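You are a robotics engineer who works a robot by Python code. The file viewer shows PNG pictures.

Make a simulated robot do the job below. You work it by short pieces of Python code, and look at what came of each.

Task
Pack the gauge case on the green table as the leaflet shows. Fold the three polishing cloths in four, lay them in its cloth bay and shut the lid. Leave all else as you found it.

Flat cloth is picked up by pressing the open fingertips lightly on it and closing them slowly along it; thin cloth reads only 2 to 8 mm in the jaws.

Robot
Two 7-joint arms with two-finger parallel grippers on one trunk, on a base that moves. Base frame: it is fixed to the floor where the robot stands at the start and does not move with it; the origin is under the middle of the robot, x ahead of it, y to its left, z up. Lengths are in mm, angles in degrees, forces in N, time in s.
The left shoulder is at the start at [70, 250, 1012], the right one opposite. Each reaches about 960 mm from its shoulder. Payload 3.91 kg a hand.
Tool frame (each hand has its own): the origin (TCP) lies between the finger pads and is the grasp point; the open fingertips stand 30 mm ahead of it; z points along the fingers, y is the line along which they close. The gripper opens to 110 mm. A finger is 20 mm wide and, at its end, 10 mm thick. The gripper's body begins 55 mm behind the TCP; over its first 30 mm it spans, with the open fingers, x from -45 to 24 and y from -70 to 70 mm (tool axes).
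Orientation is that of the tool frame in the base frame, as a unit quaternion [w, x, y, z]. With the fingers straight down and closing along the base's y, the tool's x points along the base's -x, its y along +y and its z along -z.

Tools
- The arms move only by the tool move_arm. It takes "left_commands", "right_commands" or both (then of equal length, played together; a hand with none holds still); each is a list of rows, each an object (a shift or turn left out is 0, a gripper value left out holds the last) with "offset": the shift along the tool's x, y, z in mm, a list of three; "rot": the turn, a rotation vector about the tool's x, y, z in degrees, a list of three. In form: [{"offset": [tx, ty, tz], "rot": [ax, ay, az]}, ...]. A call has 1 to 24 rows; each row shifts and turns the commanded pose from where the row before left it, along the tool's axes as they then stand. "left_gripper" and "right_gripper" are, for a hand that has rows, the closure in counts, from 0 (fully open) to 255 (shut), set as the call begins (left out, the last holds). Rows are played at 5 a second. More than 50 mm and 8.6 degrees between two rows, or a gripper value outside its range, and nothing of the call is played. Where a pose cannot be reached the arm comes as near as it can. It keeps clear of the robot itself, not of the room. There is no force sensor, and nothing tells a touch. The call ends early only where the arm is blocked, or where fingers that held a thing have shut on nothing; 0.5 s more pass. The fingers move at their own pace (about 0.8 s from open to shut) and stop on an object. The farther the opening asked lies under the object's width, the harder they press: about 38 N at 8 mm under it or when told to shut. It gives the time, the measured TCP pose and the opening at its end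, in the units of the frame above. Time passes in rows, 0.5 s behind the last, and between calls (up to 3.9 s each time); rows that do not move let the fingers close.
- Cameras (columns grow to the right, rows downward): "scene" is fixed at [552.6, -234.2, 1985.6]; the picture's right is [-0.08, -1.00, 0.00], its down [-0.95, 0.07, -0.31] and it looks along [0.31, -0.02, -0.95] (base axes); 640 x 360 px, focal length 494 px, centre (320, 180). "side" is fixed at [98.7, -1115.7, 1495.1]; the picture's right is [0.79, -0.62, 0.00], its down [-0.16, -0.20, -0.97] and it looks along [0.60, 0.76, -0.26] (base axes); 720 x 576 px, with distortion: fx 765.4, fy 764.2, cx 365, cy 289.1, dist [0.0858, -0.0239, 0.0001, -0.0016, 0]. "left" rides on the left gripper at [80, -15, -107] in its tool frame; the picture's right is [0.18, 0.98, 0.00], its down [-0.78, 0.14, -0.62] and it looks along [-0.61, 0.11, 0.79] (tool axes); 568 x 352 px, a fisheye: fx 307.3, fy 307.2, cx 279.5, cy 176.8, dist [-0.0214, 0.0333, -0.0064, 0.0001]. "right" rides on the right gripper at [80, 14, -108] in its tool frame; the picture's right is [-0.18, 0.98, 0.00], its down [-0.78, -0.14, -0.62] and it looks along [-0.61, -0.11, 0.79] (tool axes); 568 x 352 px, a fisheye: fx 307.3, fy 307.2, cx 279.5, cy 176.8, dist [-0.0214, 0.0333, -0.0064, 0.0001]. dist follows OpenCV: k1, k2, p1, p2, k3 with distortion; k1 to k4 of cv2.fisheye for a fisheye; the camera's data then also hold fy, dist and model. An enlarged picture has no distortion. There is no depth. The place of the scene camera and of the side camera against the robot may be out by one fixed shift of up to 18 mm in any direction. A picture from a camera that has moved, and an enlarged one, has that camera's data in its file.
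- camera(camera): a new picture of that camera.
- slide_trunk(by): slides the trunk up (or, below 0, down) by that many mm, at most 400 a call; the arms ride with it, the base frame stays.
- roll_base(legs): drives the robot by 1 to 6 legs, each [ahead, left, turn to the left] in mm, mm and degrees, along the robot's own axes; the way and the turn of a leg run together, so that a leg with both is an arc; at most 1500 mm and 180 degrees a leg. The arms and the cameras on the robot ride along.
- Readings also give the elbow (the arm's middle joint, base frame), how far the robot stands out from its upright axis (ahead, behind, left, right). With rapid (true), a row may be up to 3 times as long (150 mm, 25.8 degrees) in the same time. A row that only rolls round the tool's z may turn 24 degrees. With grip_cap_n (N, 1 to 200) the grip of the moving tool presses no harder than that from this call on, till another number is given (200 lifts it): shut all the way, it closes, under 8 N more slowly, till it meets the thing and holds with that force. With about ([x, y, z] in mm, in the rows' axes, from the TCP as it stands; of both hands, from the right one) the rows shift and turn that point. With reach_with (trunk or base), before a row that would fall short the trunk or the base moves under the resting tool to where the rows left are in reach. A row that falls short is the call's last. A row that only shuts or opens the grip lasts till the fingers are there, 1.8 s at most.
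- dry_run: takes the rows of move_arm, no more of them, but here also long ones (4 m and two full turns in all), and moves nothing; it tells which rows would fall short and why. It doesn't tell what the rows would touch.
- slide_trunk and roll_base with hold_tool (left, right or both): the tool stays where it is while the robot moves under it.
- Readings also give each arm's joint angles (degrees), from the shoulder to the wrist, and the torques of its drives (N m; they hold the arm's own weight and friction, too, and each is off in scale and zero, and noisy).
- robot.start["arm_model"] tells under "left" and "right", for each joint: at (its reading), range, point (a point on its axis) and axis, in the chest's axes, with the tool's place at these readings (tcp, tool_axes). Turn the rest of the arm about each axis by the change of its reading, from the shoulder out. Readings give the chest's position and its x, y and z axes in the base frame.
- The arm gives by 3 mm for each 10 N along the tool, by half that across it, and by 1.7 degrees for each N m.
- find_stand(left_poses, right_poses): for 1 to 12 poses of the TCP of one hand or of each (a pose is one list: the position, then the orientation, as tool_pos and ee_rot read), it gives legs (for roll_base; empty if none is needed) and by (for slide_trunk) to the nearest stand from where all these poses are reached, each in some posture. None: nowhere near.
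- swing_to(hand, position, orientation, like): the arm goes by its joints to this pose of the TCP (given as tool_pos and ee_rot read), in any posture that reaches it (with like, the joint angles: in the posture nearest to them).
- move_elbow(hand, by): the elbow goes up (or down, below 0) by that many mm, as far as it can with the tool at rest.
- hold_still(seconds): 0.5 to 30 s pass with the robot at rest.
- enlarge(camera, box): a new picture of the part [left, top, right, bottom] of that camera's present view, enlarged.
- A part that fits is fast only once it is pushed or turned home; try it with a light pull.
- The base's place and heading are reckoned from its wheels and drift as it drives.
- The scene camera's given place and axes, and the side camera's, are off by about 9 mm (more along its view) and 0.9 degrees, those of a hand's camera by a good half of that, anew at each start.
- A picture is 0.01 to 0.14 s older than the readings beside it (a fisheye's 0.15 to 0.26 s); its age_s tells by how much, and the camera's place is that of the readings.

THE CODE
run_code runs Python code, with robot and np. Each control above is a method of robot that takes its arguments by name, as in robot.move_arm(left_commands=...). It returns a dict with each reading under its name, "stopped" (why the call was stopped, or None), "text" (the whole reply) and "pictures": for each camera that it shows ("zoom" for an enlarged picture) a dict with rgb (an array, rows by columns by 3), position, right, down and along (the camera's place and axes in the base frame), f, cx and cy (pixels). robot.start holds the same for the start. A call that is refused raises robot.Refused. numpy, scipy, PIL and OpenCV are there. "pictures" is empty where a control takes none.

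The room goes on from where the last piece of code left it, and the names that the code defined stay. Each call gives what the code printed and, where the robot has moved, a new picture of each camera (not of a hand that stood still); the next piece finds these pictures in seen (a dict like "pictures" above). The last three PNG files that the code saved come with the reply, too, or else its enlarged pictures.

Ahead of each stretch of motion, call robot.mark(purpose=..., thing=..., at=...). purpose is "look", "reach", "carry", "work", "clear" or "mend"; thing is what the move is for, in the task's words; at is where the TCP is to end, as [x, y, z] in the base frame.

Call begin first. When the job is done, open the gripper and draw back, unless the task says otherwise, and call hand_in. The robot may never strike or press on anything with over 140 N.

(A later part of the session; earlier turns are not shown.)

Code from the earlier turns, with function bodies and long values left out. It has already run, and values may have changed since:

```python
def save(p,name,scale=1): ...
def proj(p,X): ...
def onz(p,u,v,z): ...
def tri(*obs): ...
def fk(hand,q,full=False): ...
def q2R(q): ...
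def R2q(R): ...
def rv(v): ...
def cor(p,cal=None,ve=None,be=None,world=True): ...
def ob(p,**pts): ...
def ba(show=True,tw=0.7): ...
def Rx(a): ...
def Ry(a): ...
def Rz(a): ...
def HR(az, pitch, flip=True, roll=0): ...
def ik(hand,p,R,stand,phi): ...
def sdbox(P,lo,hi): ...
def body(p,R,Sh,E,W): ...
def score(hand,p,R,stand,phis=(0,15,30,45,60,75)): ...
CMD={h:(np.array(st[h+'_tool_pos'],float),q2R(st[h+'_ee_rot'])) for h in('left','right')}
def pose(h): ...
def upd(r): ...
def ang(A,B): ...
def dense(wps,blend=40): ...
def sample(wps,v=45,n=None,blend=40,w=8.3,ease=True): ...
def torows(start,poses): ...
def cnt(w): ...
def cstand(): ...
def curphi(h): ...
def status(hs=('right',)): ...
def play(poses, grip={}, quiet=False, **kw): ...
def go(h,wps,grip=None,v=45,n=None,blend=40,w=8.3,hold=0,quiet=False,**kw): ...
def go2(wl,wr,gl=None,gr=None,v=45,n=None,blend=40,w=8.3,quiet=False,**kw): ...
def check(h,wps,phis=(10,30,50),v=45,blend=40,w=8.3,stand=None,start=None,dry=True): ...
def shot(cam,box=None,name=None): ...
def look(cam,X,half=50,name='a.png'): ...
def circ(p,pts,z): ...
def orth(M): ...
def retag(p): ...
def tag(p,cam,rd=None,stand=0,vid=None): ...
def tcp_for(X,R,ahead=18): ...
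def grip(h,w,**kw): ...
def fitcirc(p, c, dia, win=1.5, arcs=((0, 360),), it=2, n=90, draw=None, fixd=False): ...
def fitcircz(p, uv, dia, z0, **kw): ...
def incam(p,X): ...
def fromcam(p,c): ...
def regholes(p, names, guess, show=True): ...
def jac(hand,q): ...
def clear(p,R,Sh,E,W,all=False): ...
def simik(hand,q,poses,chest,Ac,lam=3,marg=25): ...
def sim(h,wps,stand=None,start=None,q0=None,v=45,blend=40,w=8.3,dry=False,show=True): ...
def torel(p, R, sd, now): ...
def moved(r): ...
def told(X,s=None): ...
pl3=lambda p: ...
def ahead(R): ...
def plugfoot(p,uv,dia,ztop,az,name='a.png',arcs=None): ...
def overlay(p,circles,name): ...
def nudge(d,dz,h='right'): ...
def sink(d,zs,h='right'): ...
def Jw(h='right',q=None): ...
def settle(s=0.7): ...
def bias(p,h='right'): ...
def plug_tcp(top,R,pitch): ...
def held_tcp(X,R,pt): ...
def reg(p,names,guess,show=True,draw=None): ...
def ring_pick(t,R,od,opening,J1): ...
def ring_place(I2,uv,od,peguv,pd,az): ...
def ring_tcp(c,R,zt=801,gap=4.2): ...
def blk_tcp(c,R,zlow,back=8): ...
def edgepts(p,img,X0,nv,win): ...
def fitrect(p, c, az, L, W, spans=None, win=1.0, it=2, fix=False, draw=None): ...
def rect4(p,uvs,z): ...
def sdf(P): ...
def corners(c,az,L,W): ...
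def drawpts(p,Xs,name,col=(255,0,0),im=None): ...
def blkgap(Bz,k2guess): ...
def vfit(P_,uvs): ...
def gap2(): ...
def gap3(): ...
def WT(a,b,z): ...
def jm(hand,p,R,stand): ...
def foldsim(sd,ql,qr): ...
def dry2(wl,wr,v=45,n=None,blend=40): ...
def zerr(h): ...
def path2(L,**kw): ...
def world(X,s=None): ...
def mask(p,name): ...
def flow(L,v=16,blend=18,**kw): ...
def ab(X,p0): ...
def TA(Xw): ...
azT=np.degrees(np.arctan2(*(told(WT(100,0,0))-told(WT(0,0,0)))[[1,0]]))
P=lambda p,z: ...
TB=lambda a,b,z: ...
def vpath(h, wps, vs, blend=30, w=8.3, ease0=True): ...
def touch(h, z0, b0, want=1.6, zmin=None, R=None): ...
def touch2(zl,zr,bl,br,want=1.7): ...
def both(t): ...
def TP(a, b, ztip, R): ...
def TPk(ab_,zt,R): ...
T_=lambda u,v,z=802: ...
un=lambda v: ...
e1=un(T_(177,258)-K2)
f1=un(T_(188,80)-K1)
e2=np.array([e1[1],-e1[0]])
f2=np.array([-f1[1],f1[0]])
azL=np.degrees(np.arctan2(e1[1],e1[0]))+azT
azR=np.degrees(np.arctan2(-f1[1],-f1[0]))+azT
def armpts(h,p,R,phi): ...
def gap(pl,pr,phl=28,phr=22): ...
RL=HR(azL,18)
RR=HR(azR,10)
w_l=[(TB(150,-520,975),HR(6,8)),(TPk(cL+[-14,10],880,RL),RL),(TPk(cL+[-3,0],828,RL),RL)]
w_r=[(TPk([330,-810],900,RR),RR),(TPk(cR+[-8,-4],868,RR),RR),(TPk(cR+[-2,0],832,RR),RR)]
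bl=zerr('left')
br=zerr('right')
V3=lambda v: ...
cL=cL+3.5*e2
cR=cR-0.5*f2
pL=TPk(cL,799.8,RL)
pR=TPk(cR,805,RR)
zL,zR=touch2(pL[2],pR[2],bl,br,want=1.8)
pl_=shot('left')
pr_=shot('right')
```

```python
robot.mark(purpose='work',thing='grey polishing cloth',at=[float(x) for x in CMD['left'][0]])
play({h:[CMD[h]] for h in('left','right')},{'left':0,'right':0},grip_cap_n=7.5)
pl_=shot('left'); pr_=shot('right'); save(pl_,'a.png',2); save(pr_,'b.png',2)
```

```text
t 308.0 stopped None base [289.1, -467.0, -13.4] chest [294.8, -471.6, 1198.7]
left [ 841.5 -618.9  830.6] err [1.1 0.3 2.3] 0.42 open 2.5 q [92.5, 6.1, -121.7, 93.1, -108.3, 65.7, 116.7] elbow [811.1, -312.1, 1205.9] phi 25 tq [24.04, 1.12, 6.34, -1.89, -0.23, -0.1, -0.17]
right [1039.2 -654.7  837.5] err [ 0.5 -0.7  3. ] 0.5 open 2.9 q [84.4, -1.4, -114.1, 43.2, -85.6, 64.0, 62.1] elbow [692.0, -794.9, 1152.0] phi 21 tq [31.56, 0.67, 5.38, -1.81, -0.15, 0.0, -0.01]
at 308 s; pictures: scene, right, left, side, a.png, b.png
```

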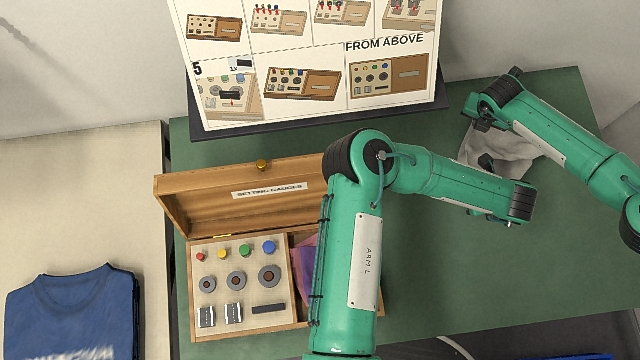

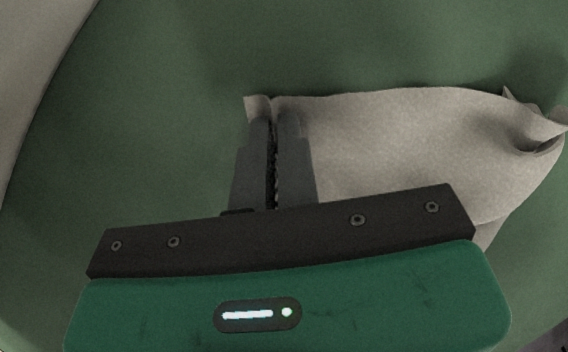

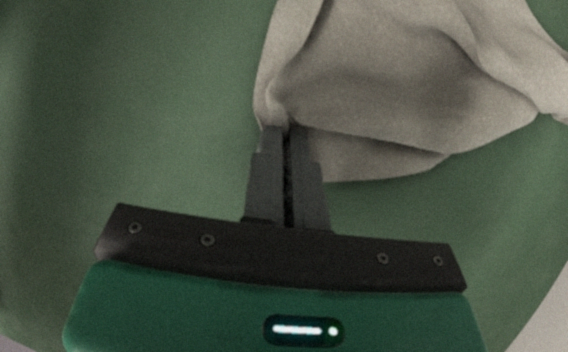

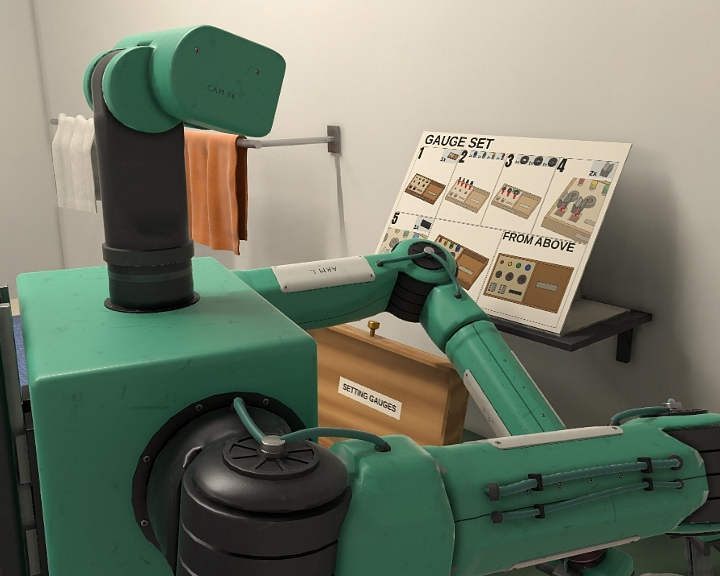

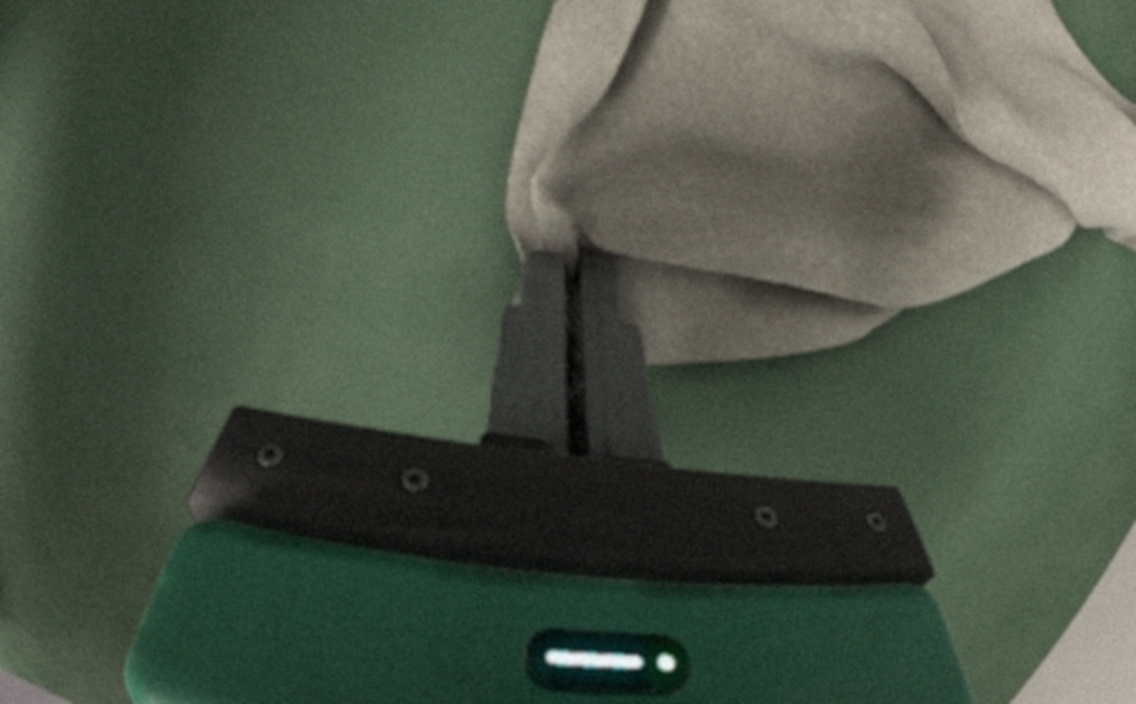

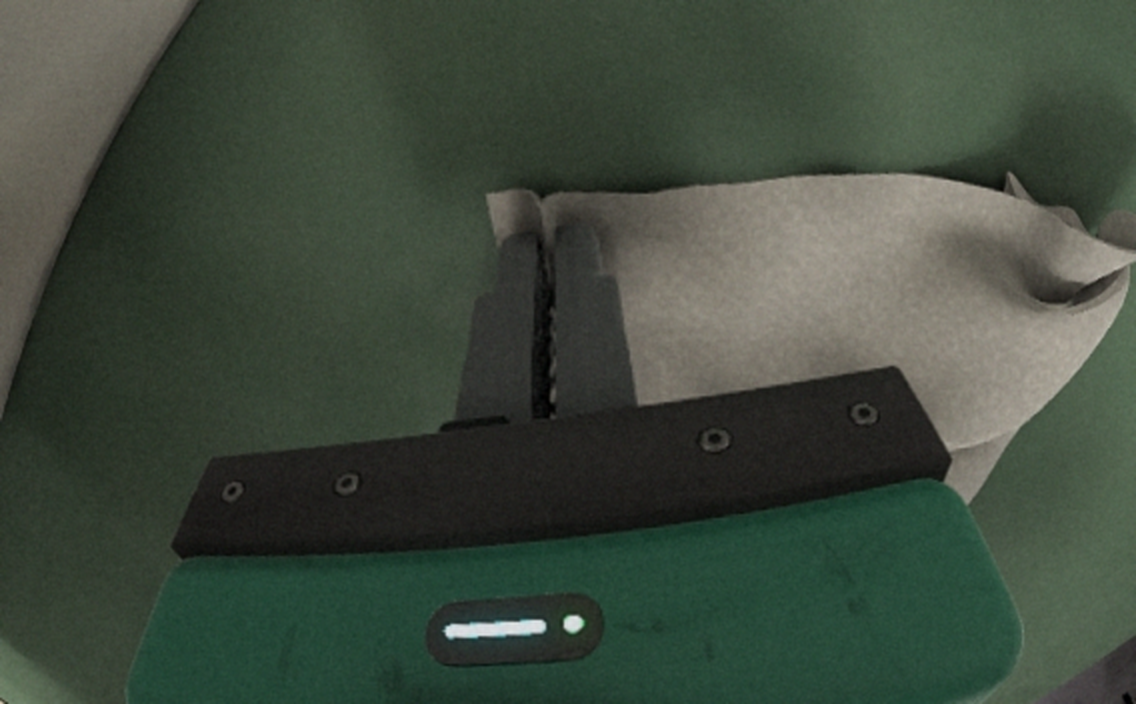

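```python
zTL=zL-30*np.cos(np.radians(18)); zTR=zR-30*np.cos(np.radians(10))
def pair(a,b,th,s,h,dl=0,dr=0):
    d=np.array([np.cos(np.radians(th)),np.sin(np.radians(th))]); c=np.array([a,b])
    Rl=HR(th+dl+azT,18); Rr=HR(th+dr+azT,10)
    return (TPk(c-d*s/2,zTL+h,Rl),Rl),(TPk(c+d*s/2,zTR+h,Rr),Rr)
c0=(cL+cR)/2; s0=np.linalg.norm(cR-cL); th0=np.degrees(np.arctan2(*(cR-cL)[::-1])); dl0=azL-azT-th0; dr0=azR-azT-th0
print(c0,s0,th0,dl0,dr0, pair(*c0,th0,s0,0,dl0,dr0)[0][0],CMD['left'][0])
from scipy.interpolate import PchipInterpolator
def pairpath(K,n,prof=None):
    K=np.array(K,float); t=np.linspace(0,1,len(K)); f=PchipInterpolator(t,K)
    g=np.ones(n); g[:3]=[0.35,0.6,0.85]; g[-3:]=[0.85,0.6,0.35]
    u=np.cumsum(g)/g.sum(); W=[pair(*f(x)) for x in u]; return [w[0] for w in W],[w[1] for w in W]
K=[(*c0,th0,s0,0,dl0,dr0),(c0[0]-12,c0[1]-10,th0-8,208,60,12,-10),(275,-742,-42,214,135,4,-3),(185,-745,-68,217,205,0,0),(80,-730,-90,218,262,0,0)]
psl,psr=pairpath(K,19)
for h,ps in(('left',psl),('right',psr)):
    Q=[CMD[h]]+ps; print(h,max(np.linalg.norm(a[0]-b[0]) for a,b in zip(Q[:-1],Q[1:])).round(1),max(ang(a[1],b[1]) for a,b in zip(Q[:-1],Q[1:])).round(1)); sim(h,ps,blend=0)
print([gap(a,b,25,22)[0] for a,b in zip(psl,psr)])
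print(robot.dry_run(left_commands=torows(CMD['left'],psl),right_commands=torows(CMD['right'],psr))['text'])
```

```text
[ 336.6 -712.2] 197.4688367182767 -15.463204237183513 19.039538612180763 -17.15208276279332 [ 840.4 -619.2  830.1] [ 840.4 -619.2  828.3]
left 22.1 7.8
left rows 13 err 0.0 jmargin [53. 30. 26. 15. 56. 50. 59.] end q [ 117.   28. -104.  129.  -79.   59.   26.] elbow [ 776. -150. 1359.] 
    {'lid': (64, 'fore', 0), 'shelf': (82, 'upper', 0), 'leaflet': (88, 'upper', 0)}
right 38.3 6.0
right rows 13 err 0.0 jmargin [46. 23. 31. 21. 79. 30. 27.] end q [ 124.   43. -116.  123.  -75.   85.  145.] elbow [  493. -1043.  1365.] 
    {'wall': (57, 'cam', 0)}
[33, 35, 38, 41, 45, 50, 56, 60, 65, 66, 67, 68, 68, 69, 69, 69, 70, 70, 70]
every row is in reach
at 308 s; pictures: scene, side
```

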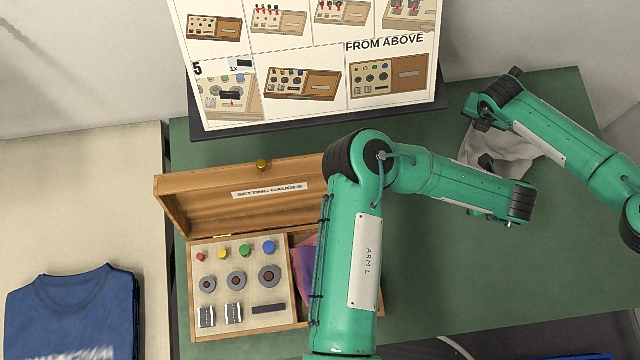

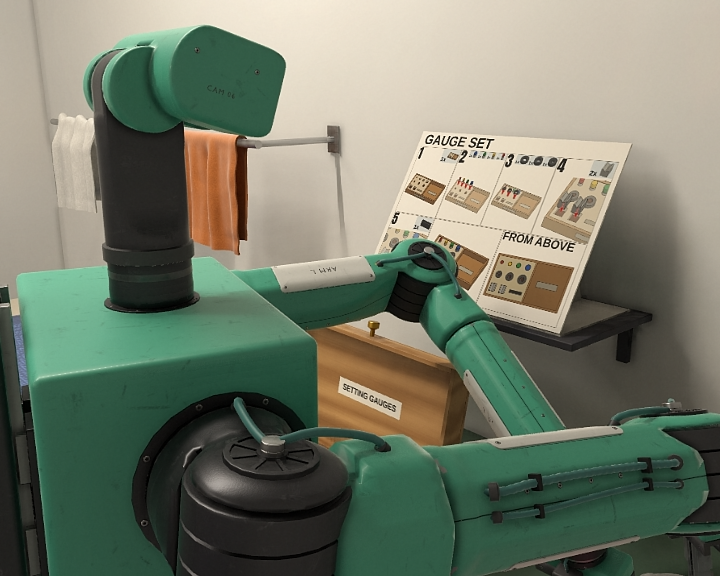

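```python
robot.mark(purpose='work',thing='grey polishing cloth',at=[float(x) for x in psl[-1][0]])
play({'left':[CMD['left']]+psl,'right':[CMD['right']]+psr},{'left':0,'right':0},grip_cap_n=30)
settle(0.5)
pl_=shot('left'); pr_=shot('right'); save(pl_,'a.png',2); save(pr_,'b.png',2); zs=shot('scene',[400,190,640,330],'c.png')
```

```text
t 313.1 stopped None base [289.1, -467.0, -13.4] chest [293.8, -472.4, 1198.7]
left [ 683.9 -556.2 1093.2] err [ 0.7 -0.4  1.1] 0.46 open 2.3 q [117.0, 28.7, -103.1, 128.8, -78.9, 59.8, 25.9] elbow [771.0, -148.9, 1358.1] phi 21 tq [20.79, 1.12, 7.77, -4.44, -0.14, -0.26, -0.23]
right [ 698.4 -777.8 1098.8] err [-1.1 -0.5  0.6] 0.11 open 2.3 q [126.5, 42.5, -117.5, 123.2, -74.2, 83.4, 144.9] elbow [485.1, -1038.9, 1373.8] phi 23 tq [20.77, -3.62, 8.23, -3.65, -0.13, 0.19, 0.07]
at 314 s; pictures: scene, right, left, side, a.png, b.png, c.png
```

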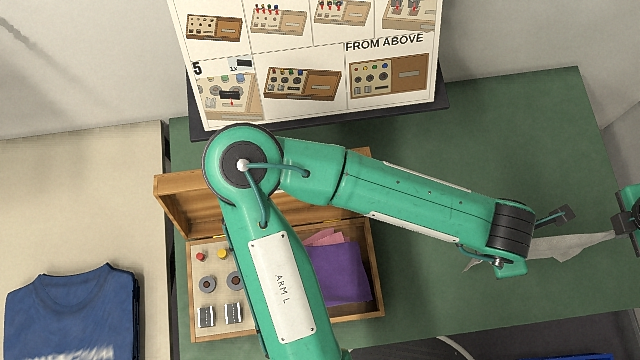

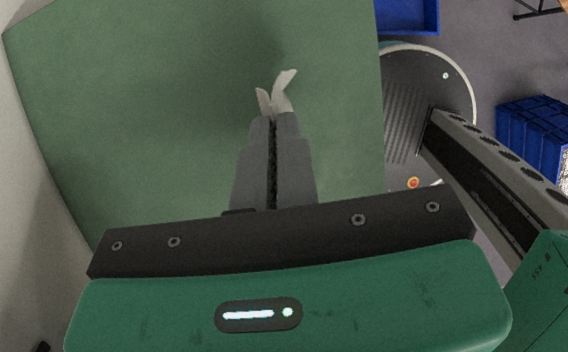

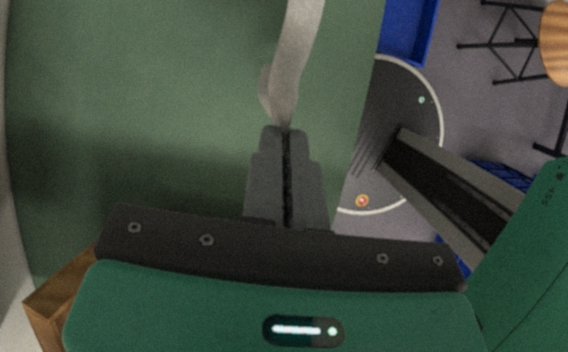

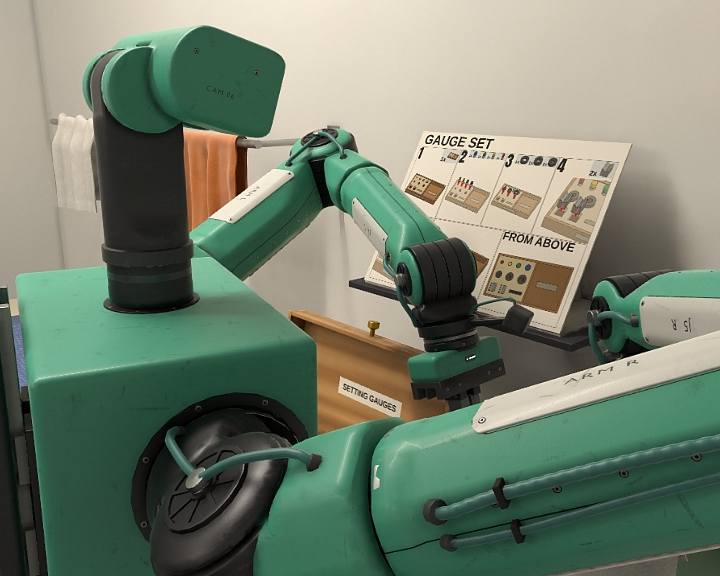

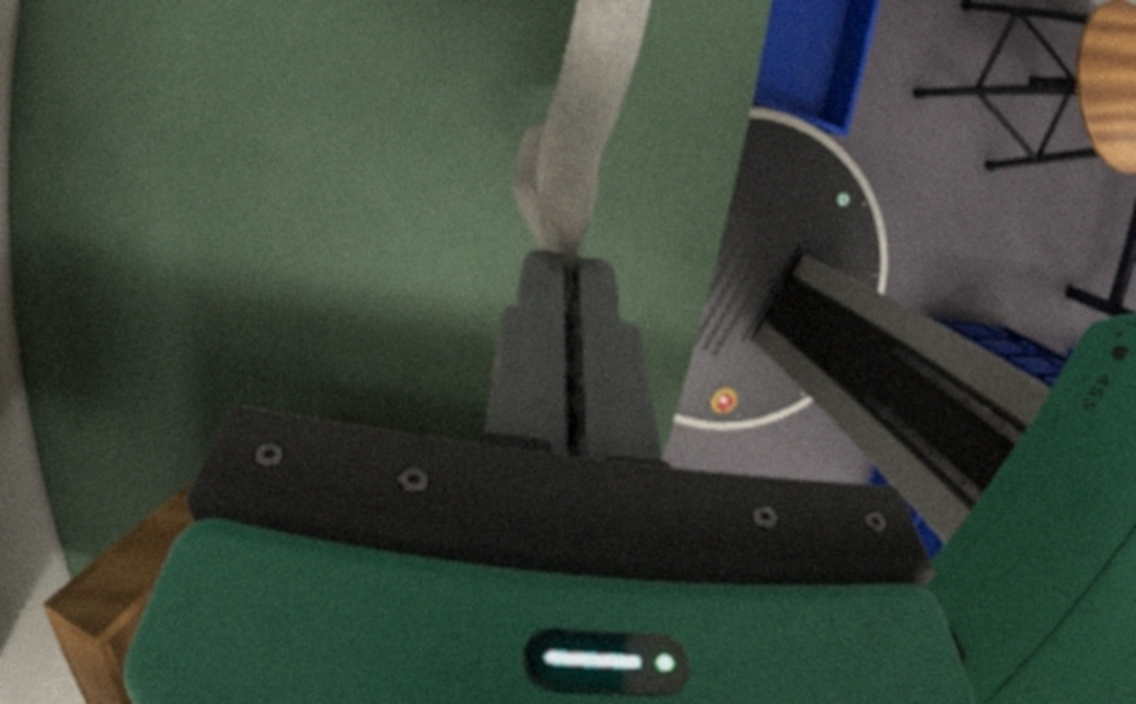

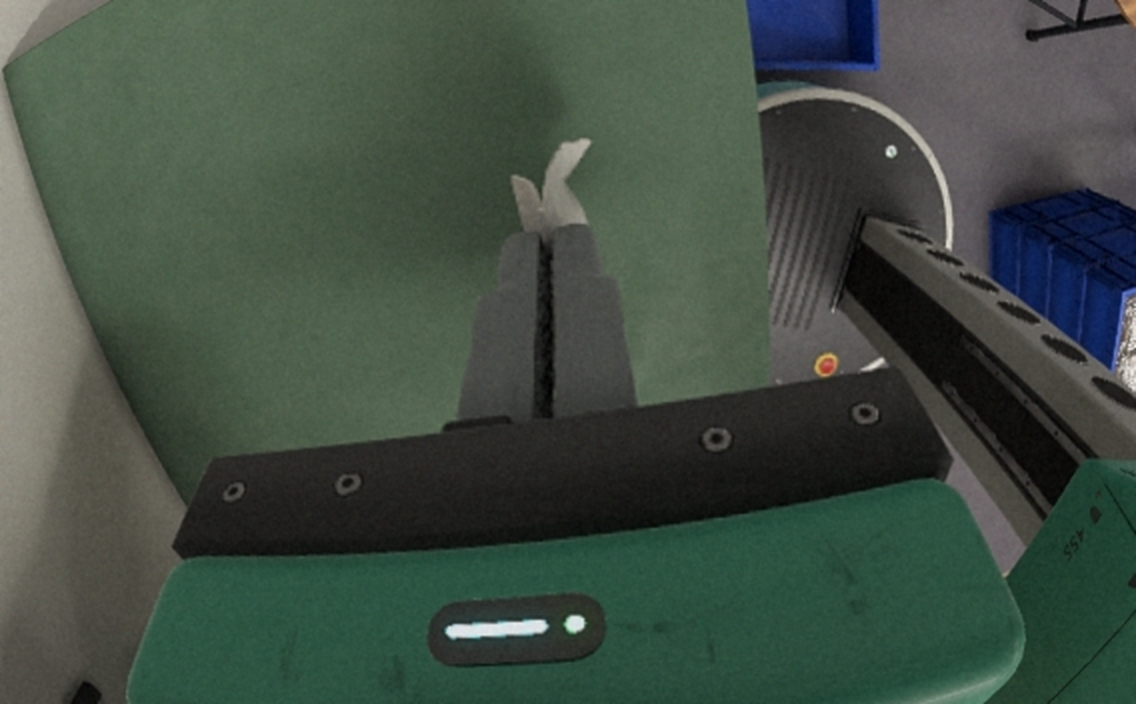

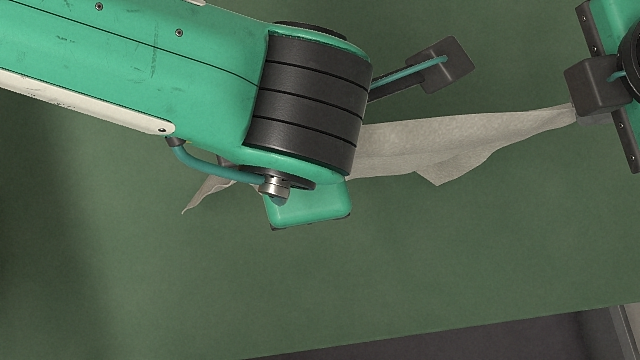

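```python
cs=cor(zs)
for z in (810,825): print(z,TA(onz(cs,183,213,z)),TA(onz(cs,438,184,z)))
zr=shot('right',[235,50,325,140],'a.png'); zl=shot('left',[220,0,360,140],'b.png'); z2=shot('scene',[455,235,535,280],'c.png')
```

```text
810 [  69.3 -614.9] [  64.  -846.7]
825 [  67.9 -610.6] [  62.7 -839.3]
at 314 s; pictures: a.png, b.png, c.png
```

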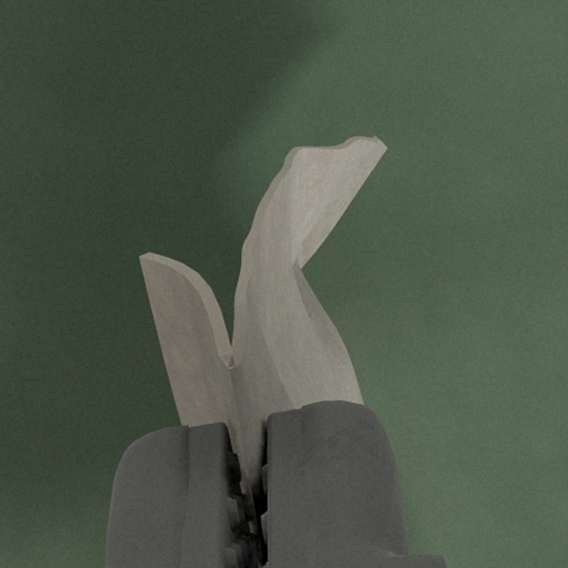

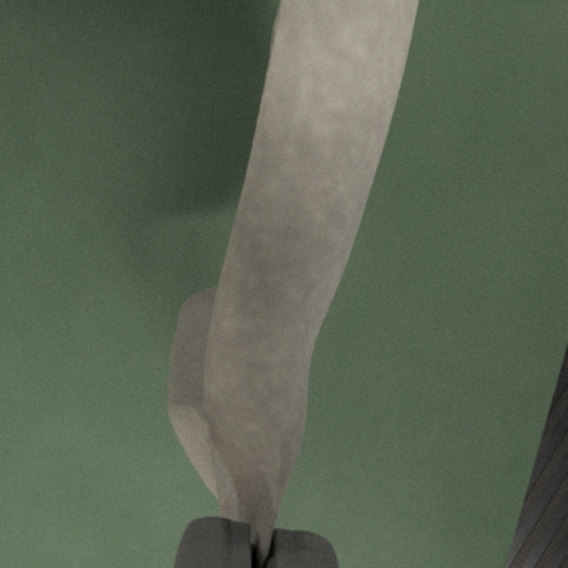

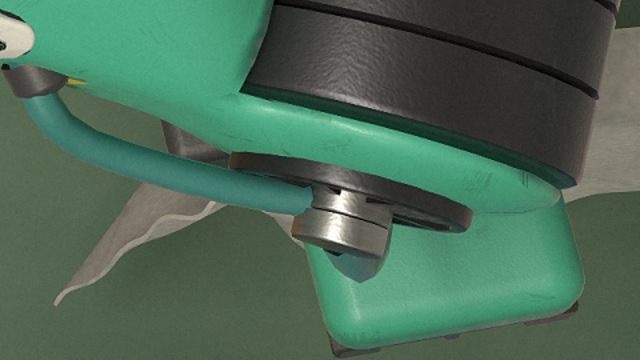

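```python
X,e=tri((cor(zr,ve={}),387,148),(cs,438,184)); print(TA(X),X[2],e)
W=[pair(78,-730,-90,s,h) for s,h in [(221,261),(226,259),(229,258)]]
play({'left':[w[0] for w in W],'right':[w[1] for w in W]}); settle(0.7)
zs=shot('scene',[400,190,640,330],'c.png'); zr=shot('right',[235,50,325,140],'a.png'); zl=shot('left',[220,0,360,140],'b.png')
```

```text
[  61.8 -833.4] 836.7403870880513 [0.2, 0.2]
t 315.1 stopped None base [289.1, -467.0, -13.4] chest [293.9, -472.3, 1198.7]
left [ 681.1 -551.2 1088.8] err [ 0.3 -0.7  0.7] 0.24 open 2.3 q [116.8, 29.5, -103.5, 129.9, -79.9, 59.3, 26.5] elbow [771.0, -143.9, 1356.0] phi 21 tq [19.14, 1.71, 6.03, -3.39, 0.07, 0.32, -0.04]
right [ 697.3 -782.1 1094.4] err [-0.6  0.8  0.2] 0.36 open 2.3 q [126.2, 43.3, -117.8, 123.5, -74.9, 83.1, 144.5] elbow [482.2, -1043.1, 1370.0] phi 23 tq [20.77, -1.98, 6.78, -3.75, -0.75, 0.75, 0.02]
at 316 s; pictures: scene, right, left, side, c.png, a.png, b.png
```

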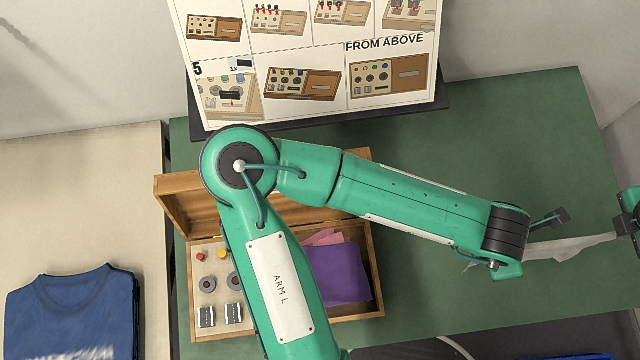

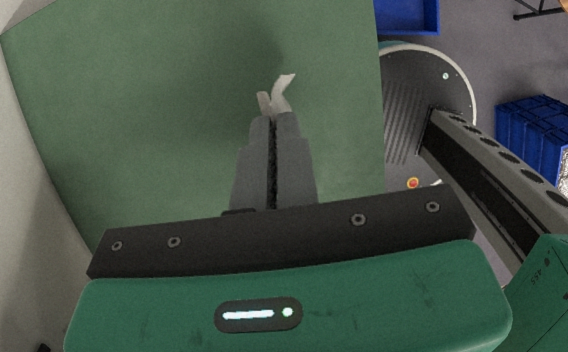

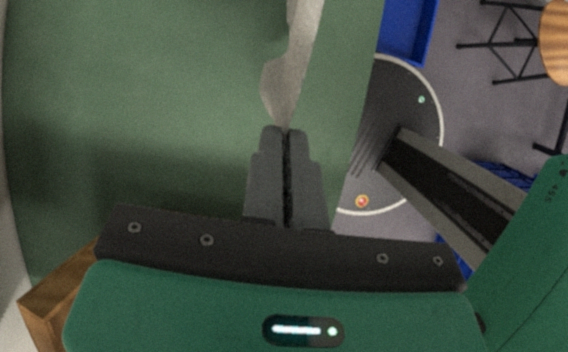

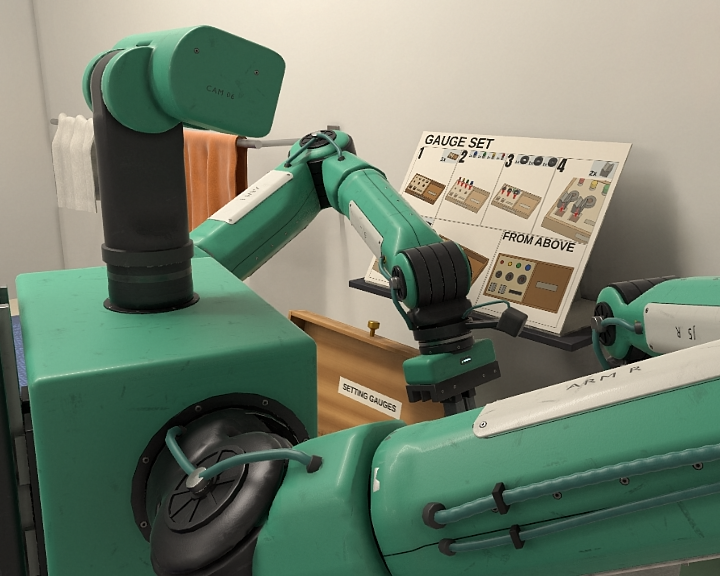

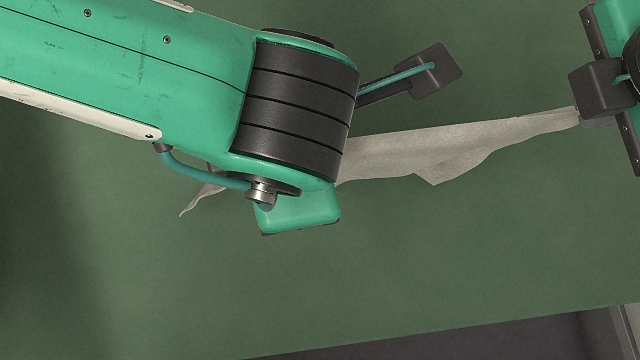

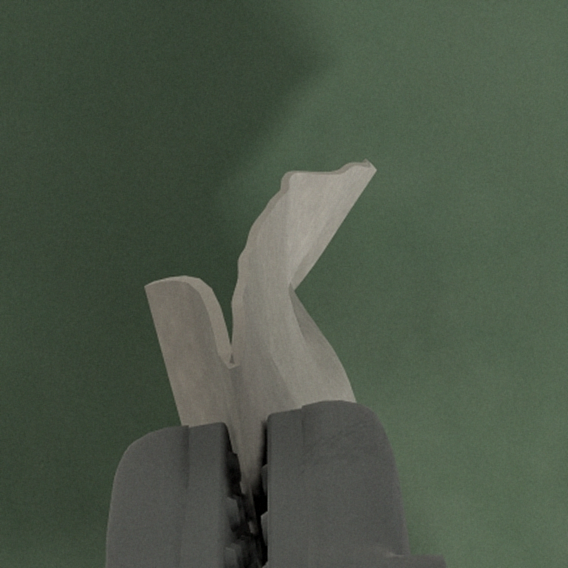

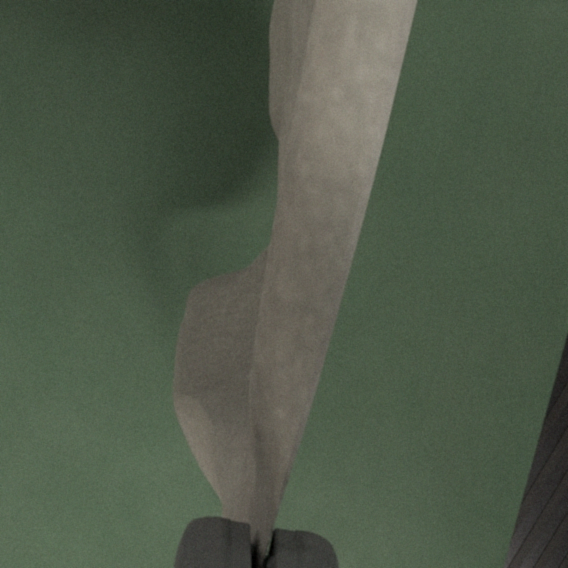

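```python
K=[(78,-730,-90,229,258),(82,-730,-90,226,228),(112,-730,-90,225,200),(150,-730,-90,225,168),(186,-730,-90,225,134),(214,-730,-90,225,102)]
psl,psr=pairpath(K,14)
sim('left',psl,blend=0); sim('right',psr,blend=0)
robot.mark(purpose='work',thing='grey polishing cloth',at=[float(x) for x in psl[-1][0]])
play({'left':psl,'right':psr}); settle(0.5)
pl_=shot('left'); pr_=shot('right'); save(pl_,'a.png',2); save(pr_,'b.png',2); zs=shot('scene',[420,170,640,300],'c.png')
```

```text
left rows 6 err 0.0 jmargin [ 56.  52.  31.  14.  72.  58. 145.] end q [ 100.   31. -116.  111.  -92.   50.    7.] elbow [ 803. -141. 1253.] 
    {'lid': (56, 'fore', 5), 'shelf': (83, 'fore', 5)}
right rows 6 err 0.0 jmargin [47. 52. 25. 20. 78. 34. 26.] end q [ 105.   29. -122.   99.  -86.   71.  139.] elbow [ 603. -983. 1285.] 
    {}
t 319.2 stopped None base [289.1, -467.0, -13.4] chest [295.1, -472.0, 1199.0]
left [ 817.7 -541.1  932.9] err [1.1 1.4 0.8] 0.34 open 2.3 q [100.4, 31.2, -115.6, 111.7, -91.7, 50.5, 7.5] elbow [799.0, -138.0, 1254.0] phi 20 tq [24.18, 1.02, 8.76, -2.37, -0.06, 0.07, -0.16]
right [ 832.7 -770.5  939.4] err [-0.7  0.5  1.2] 0.26 open 2.3 q [106.3, 28.4, -122.9, 99.2, -85.8, 70.8, 139.1] elbow [598.0, -982.0, 1290.1] phi 28 tq [28.53, 0.5, 8.14, -1.99, -0.54, 0.41, 0.08]
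at 320 s; pictures: scene, right, left, side, a.png, b.png, c.png
```

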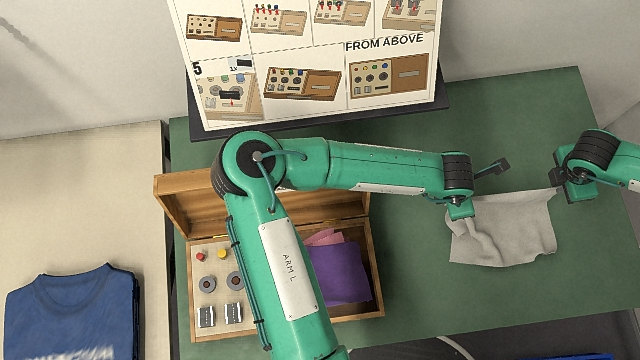

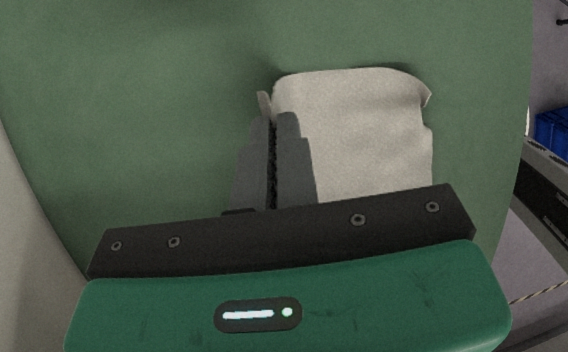

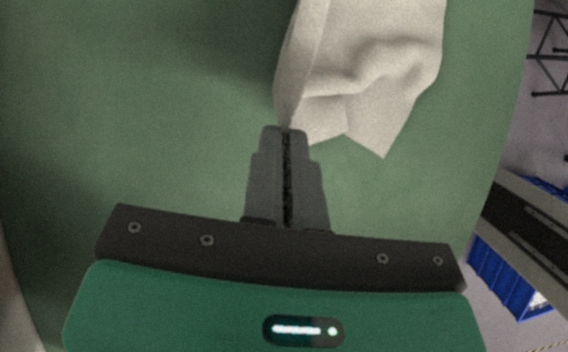

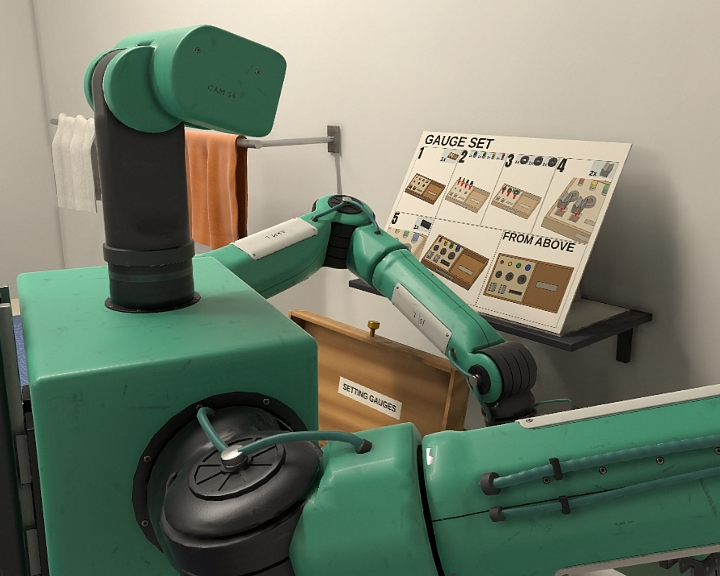

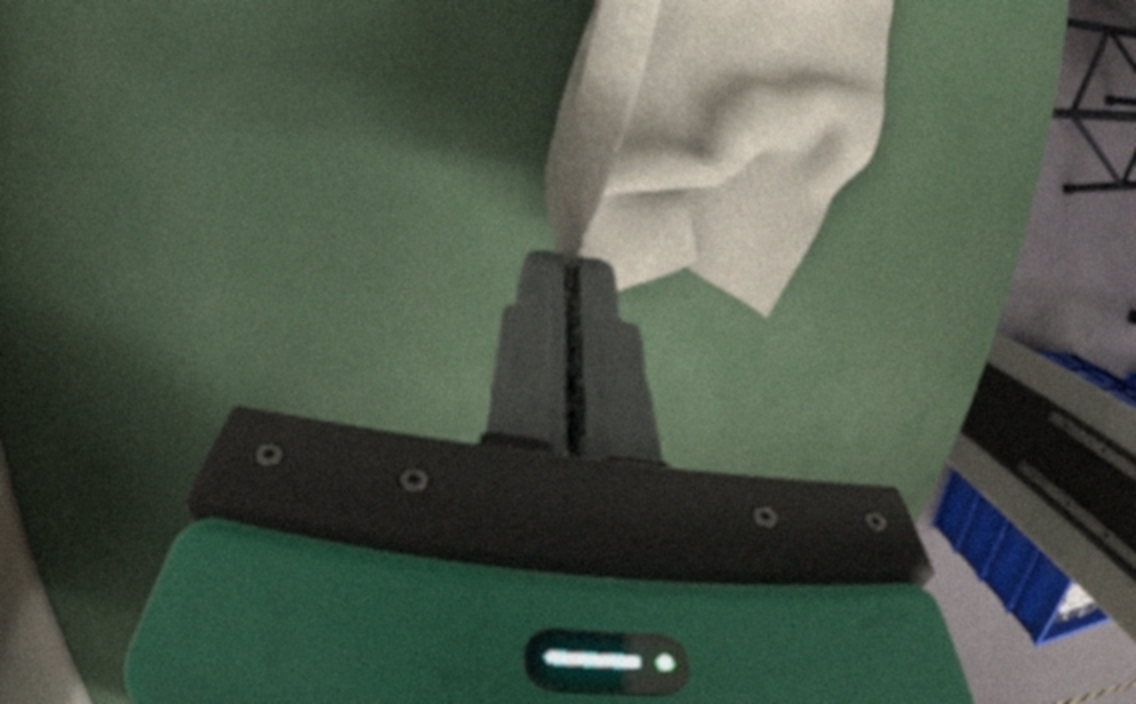

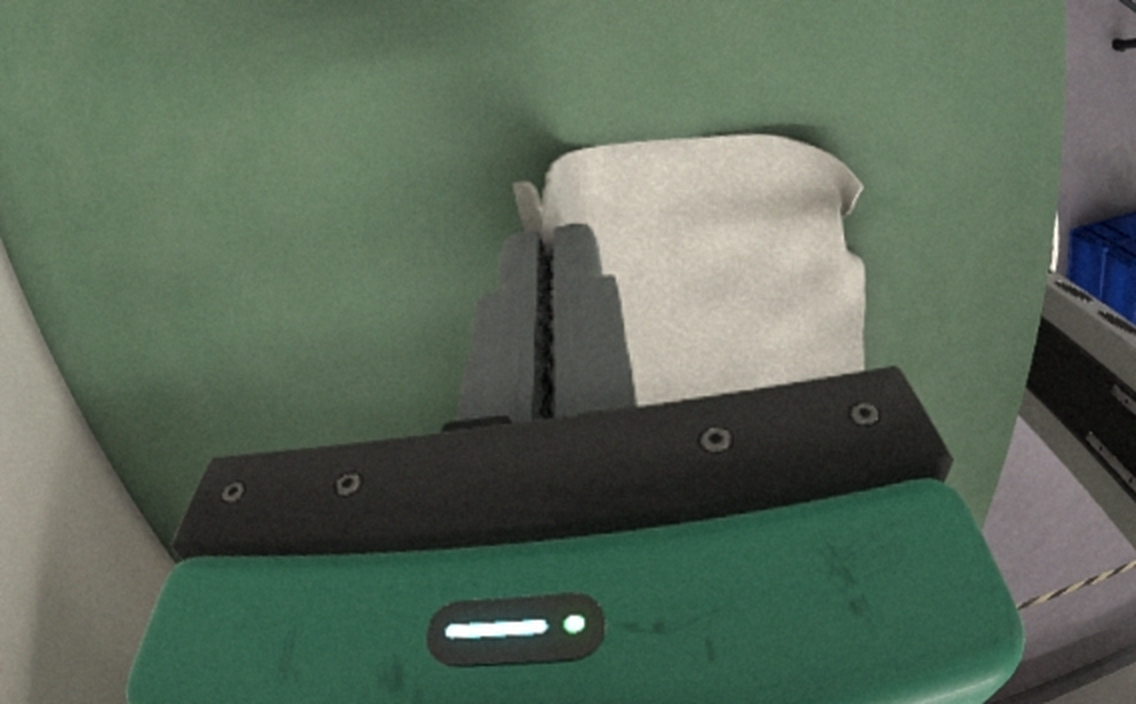

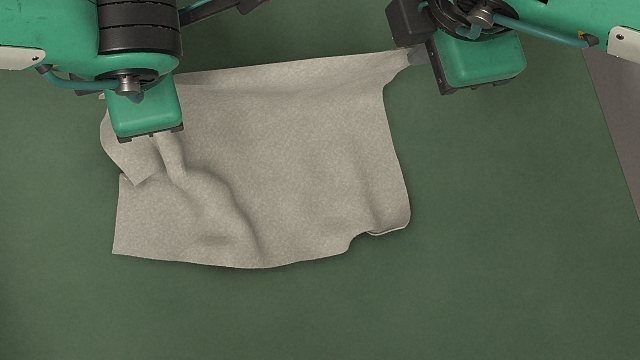

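```python
zr=shot('right',[365,50,455,140],'a.png'); zl=shot('left',[290,15,450,175],'b.png'); z2=shot('scene',[505,225,575,265],'c.png')
cs=cor(zs)
for u,v in [(113,253),(250,268),(345,250),(405,228),(120,175),(384,95),(411,210)]: print(TA(onz(cs,u,v,803)))
```

```text
[  99.7 -593.9]
[  72.1 -704.5]
[  76.1 -786.9]
[  87.4 -841.7]
[ 164. -614.]
[ 202.5 -855.9]
[ 101.5 -851. ]
at 320 s; pictures: a.png, b.png, c.png
```

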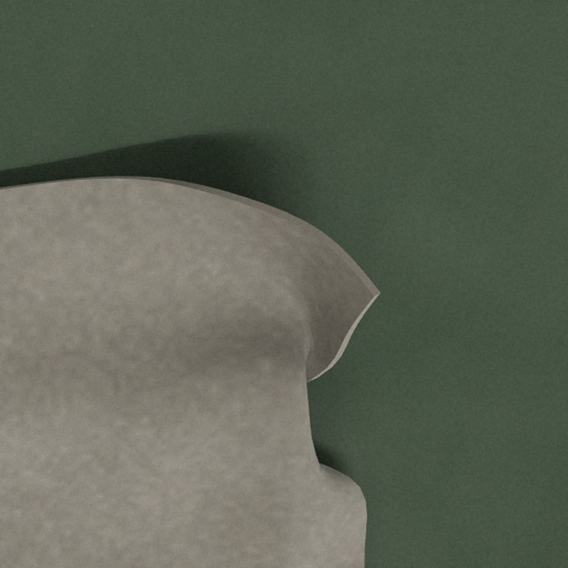

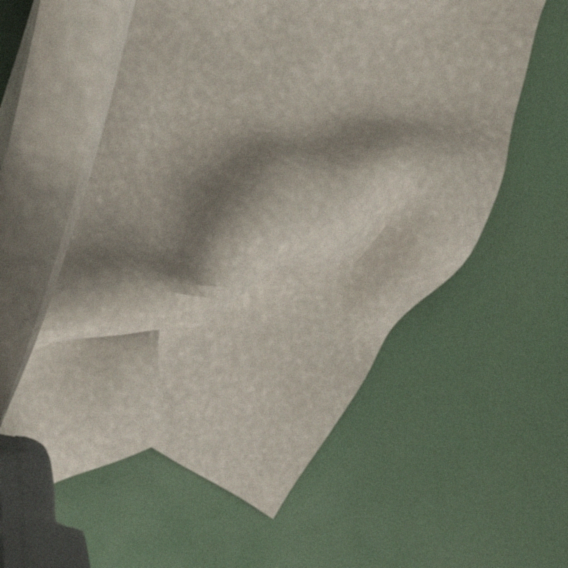

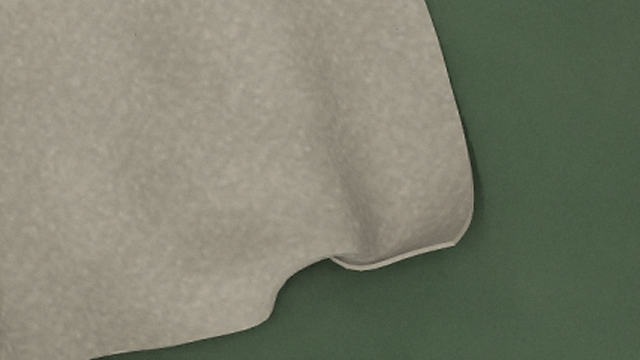

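```python
K=[(214,-730,-90,225,102),(242,-738,-90,225,97),(270,-745,-90,225,92)]
psl,psr=pairpath(K,6)
sim('left',psl,blend=0); sim('right',psr,blend=0)
play({'left':psl,'right':psr}); settle(0.5)
pl_=shot('left'); pr_=shot('right'); save(pl_,'a.png',2); save(pr_,'b.png',2); zs=shot('scene',[420,150,640,280],'c.png')
```

```text
left rows 2 err 0.0 jmargin [ 71.  52.  32.  38.  75.  64. 169.] end q [  97.   29. -114.  101.  -86.   51.   -3.] elbow [ 810. -155. 1237.] 
    {'shelf': (30, 'wrist', 1), 'lid': (32, 'fore', 1), 'leaflet': (47, 'wrist', 1), 'knob': (88, 'fore', 1)}
right rows 2 err 0.0 jmargin [66. 47. 25. 51. 79. 44. 37.] end q [ 102.   24. -122.   86.  -84.   71.  131.] elbow [ 626. -961. 1268.] 
    {}
t 321.3 stopped None base [289.1, -467.0, -13.4] chest [295.6, -471.9, 1198.3]
left [ 874.4 -551.5  923.1] err [0.8 1.9 1. ] 0.47 open 2.3 q [98.1, 29.1, -114.4, 101.0, -86.0, 51.0, -2.8] elbow [803.7, -153.0, 1241.2] phi 20 tq [26.1, 1.23, 8.29, -1.7, -0.17, -0.09, -0.13]
right [ 889.7 -781.6  929.7] err [-0.6  0.2  1.5] 0.26 open 2.3 q [102.7, 24.6, -121.4, 86.7, -83.9, 71.4, 131.1] elbow [618.9, -961.9, 1269.9] phi 28 tq [30.56, 2.2, 7.85, -2.79, -0.56, 0.35, 0.02]
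at 322 s; pictures: scene, right, left, side, a.png, b.png, c.png
```

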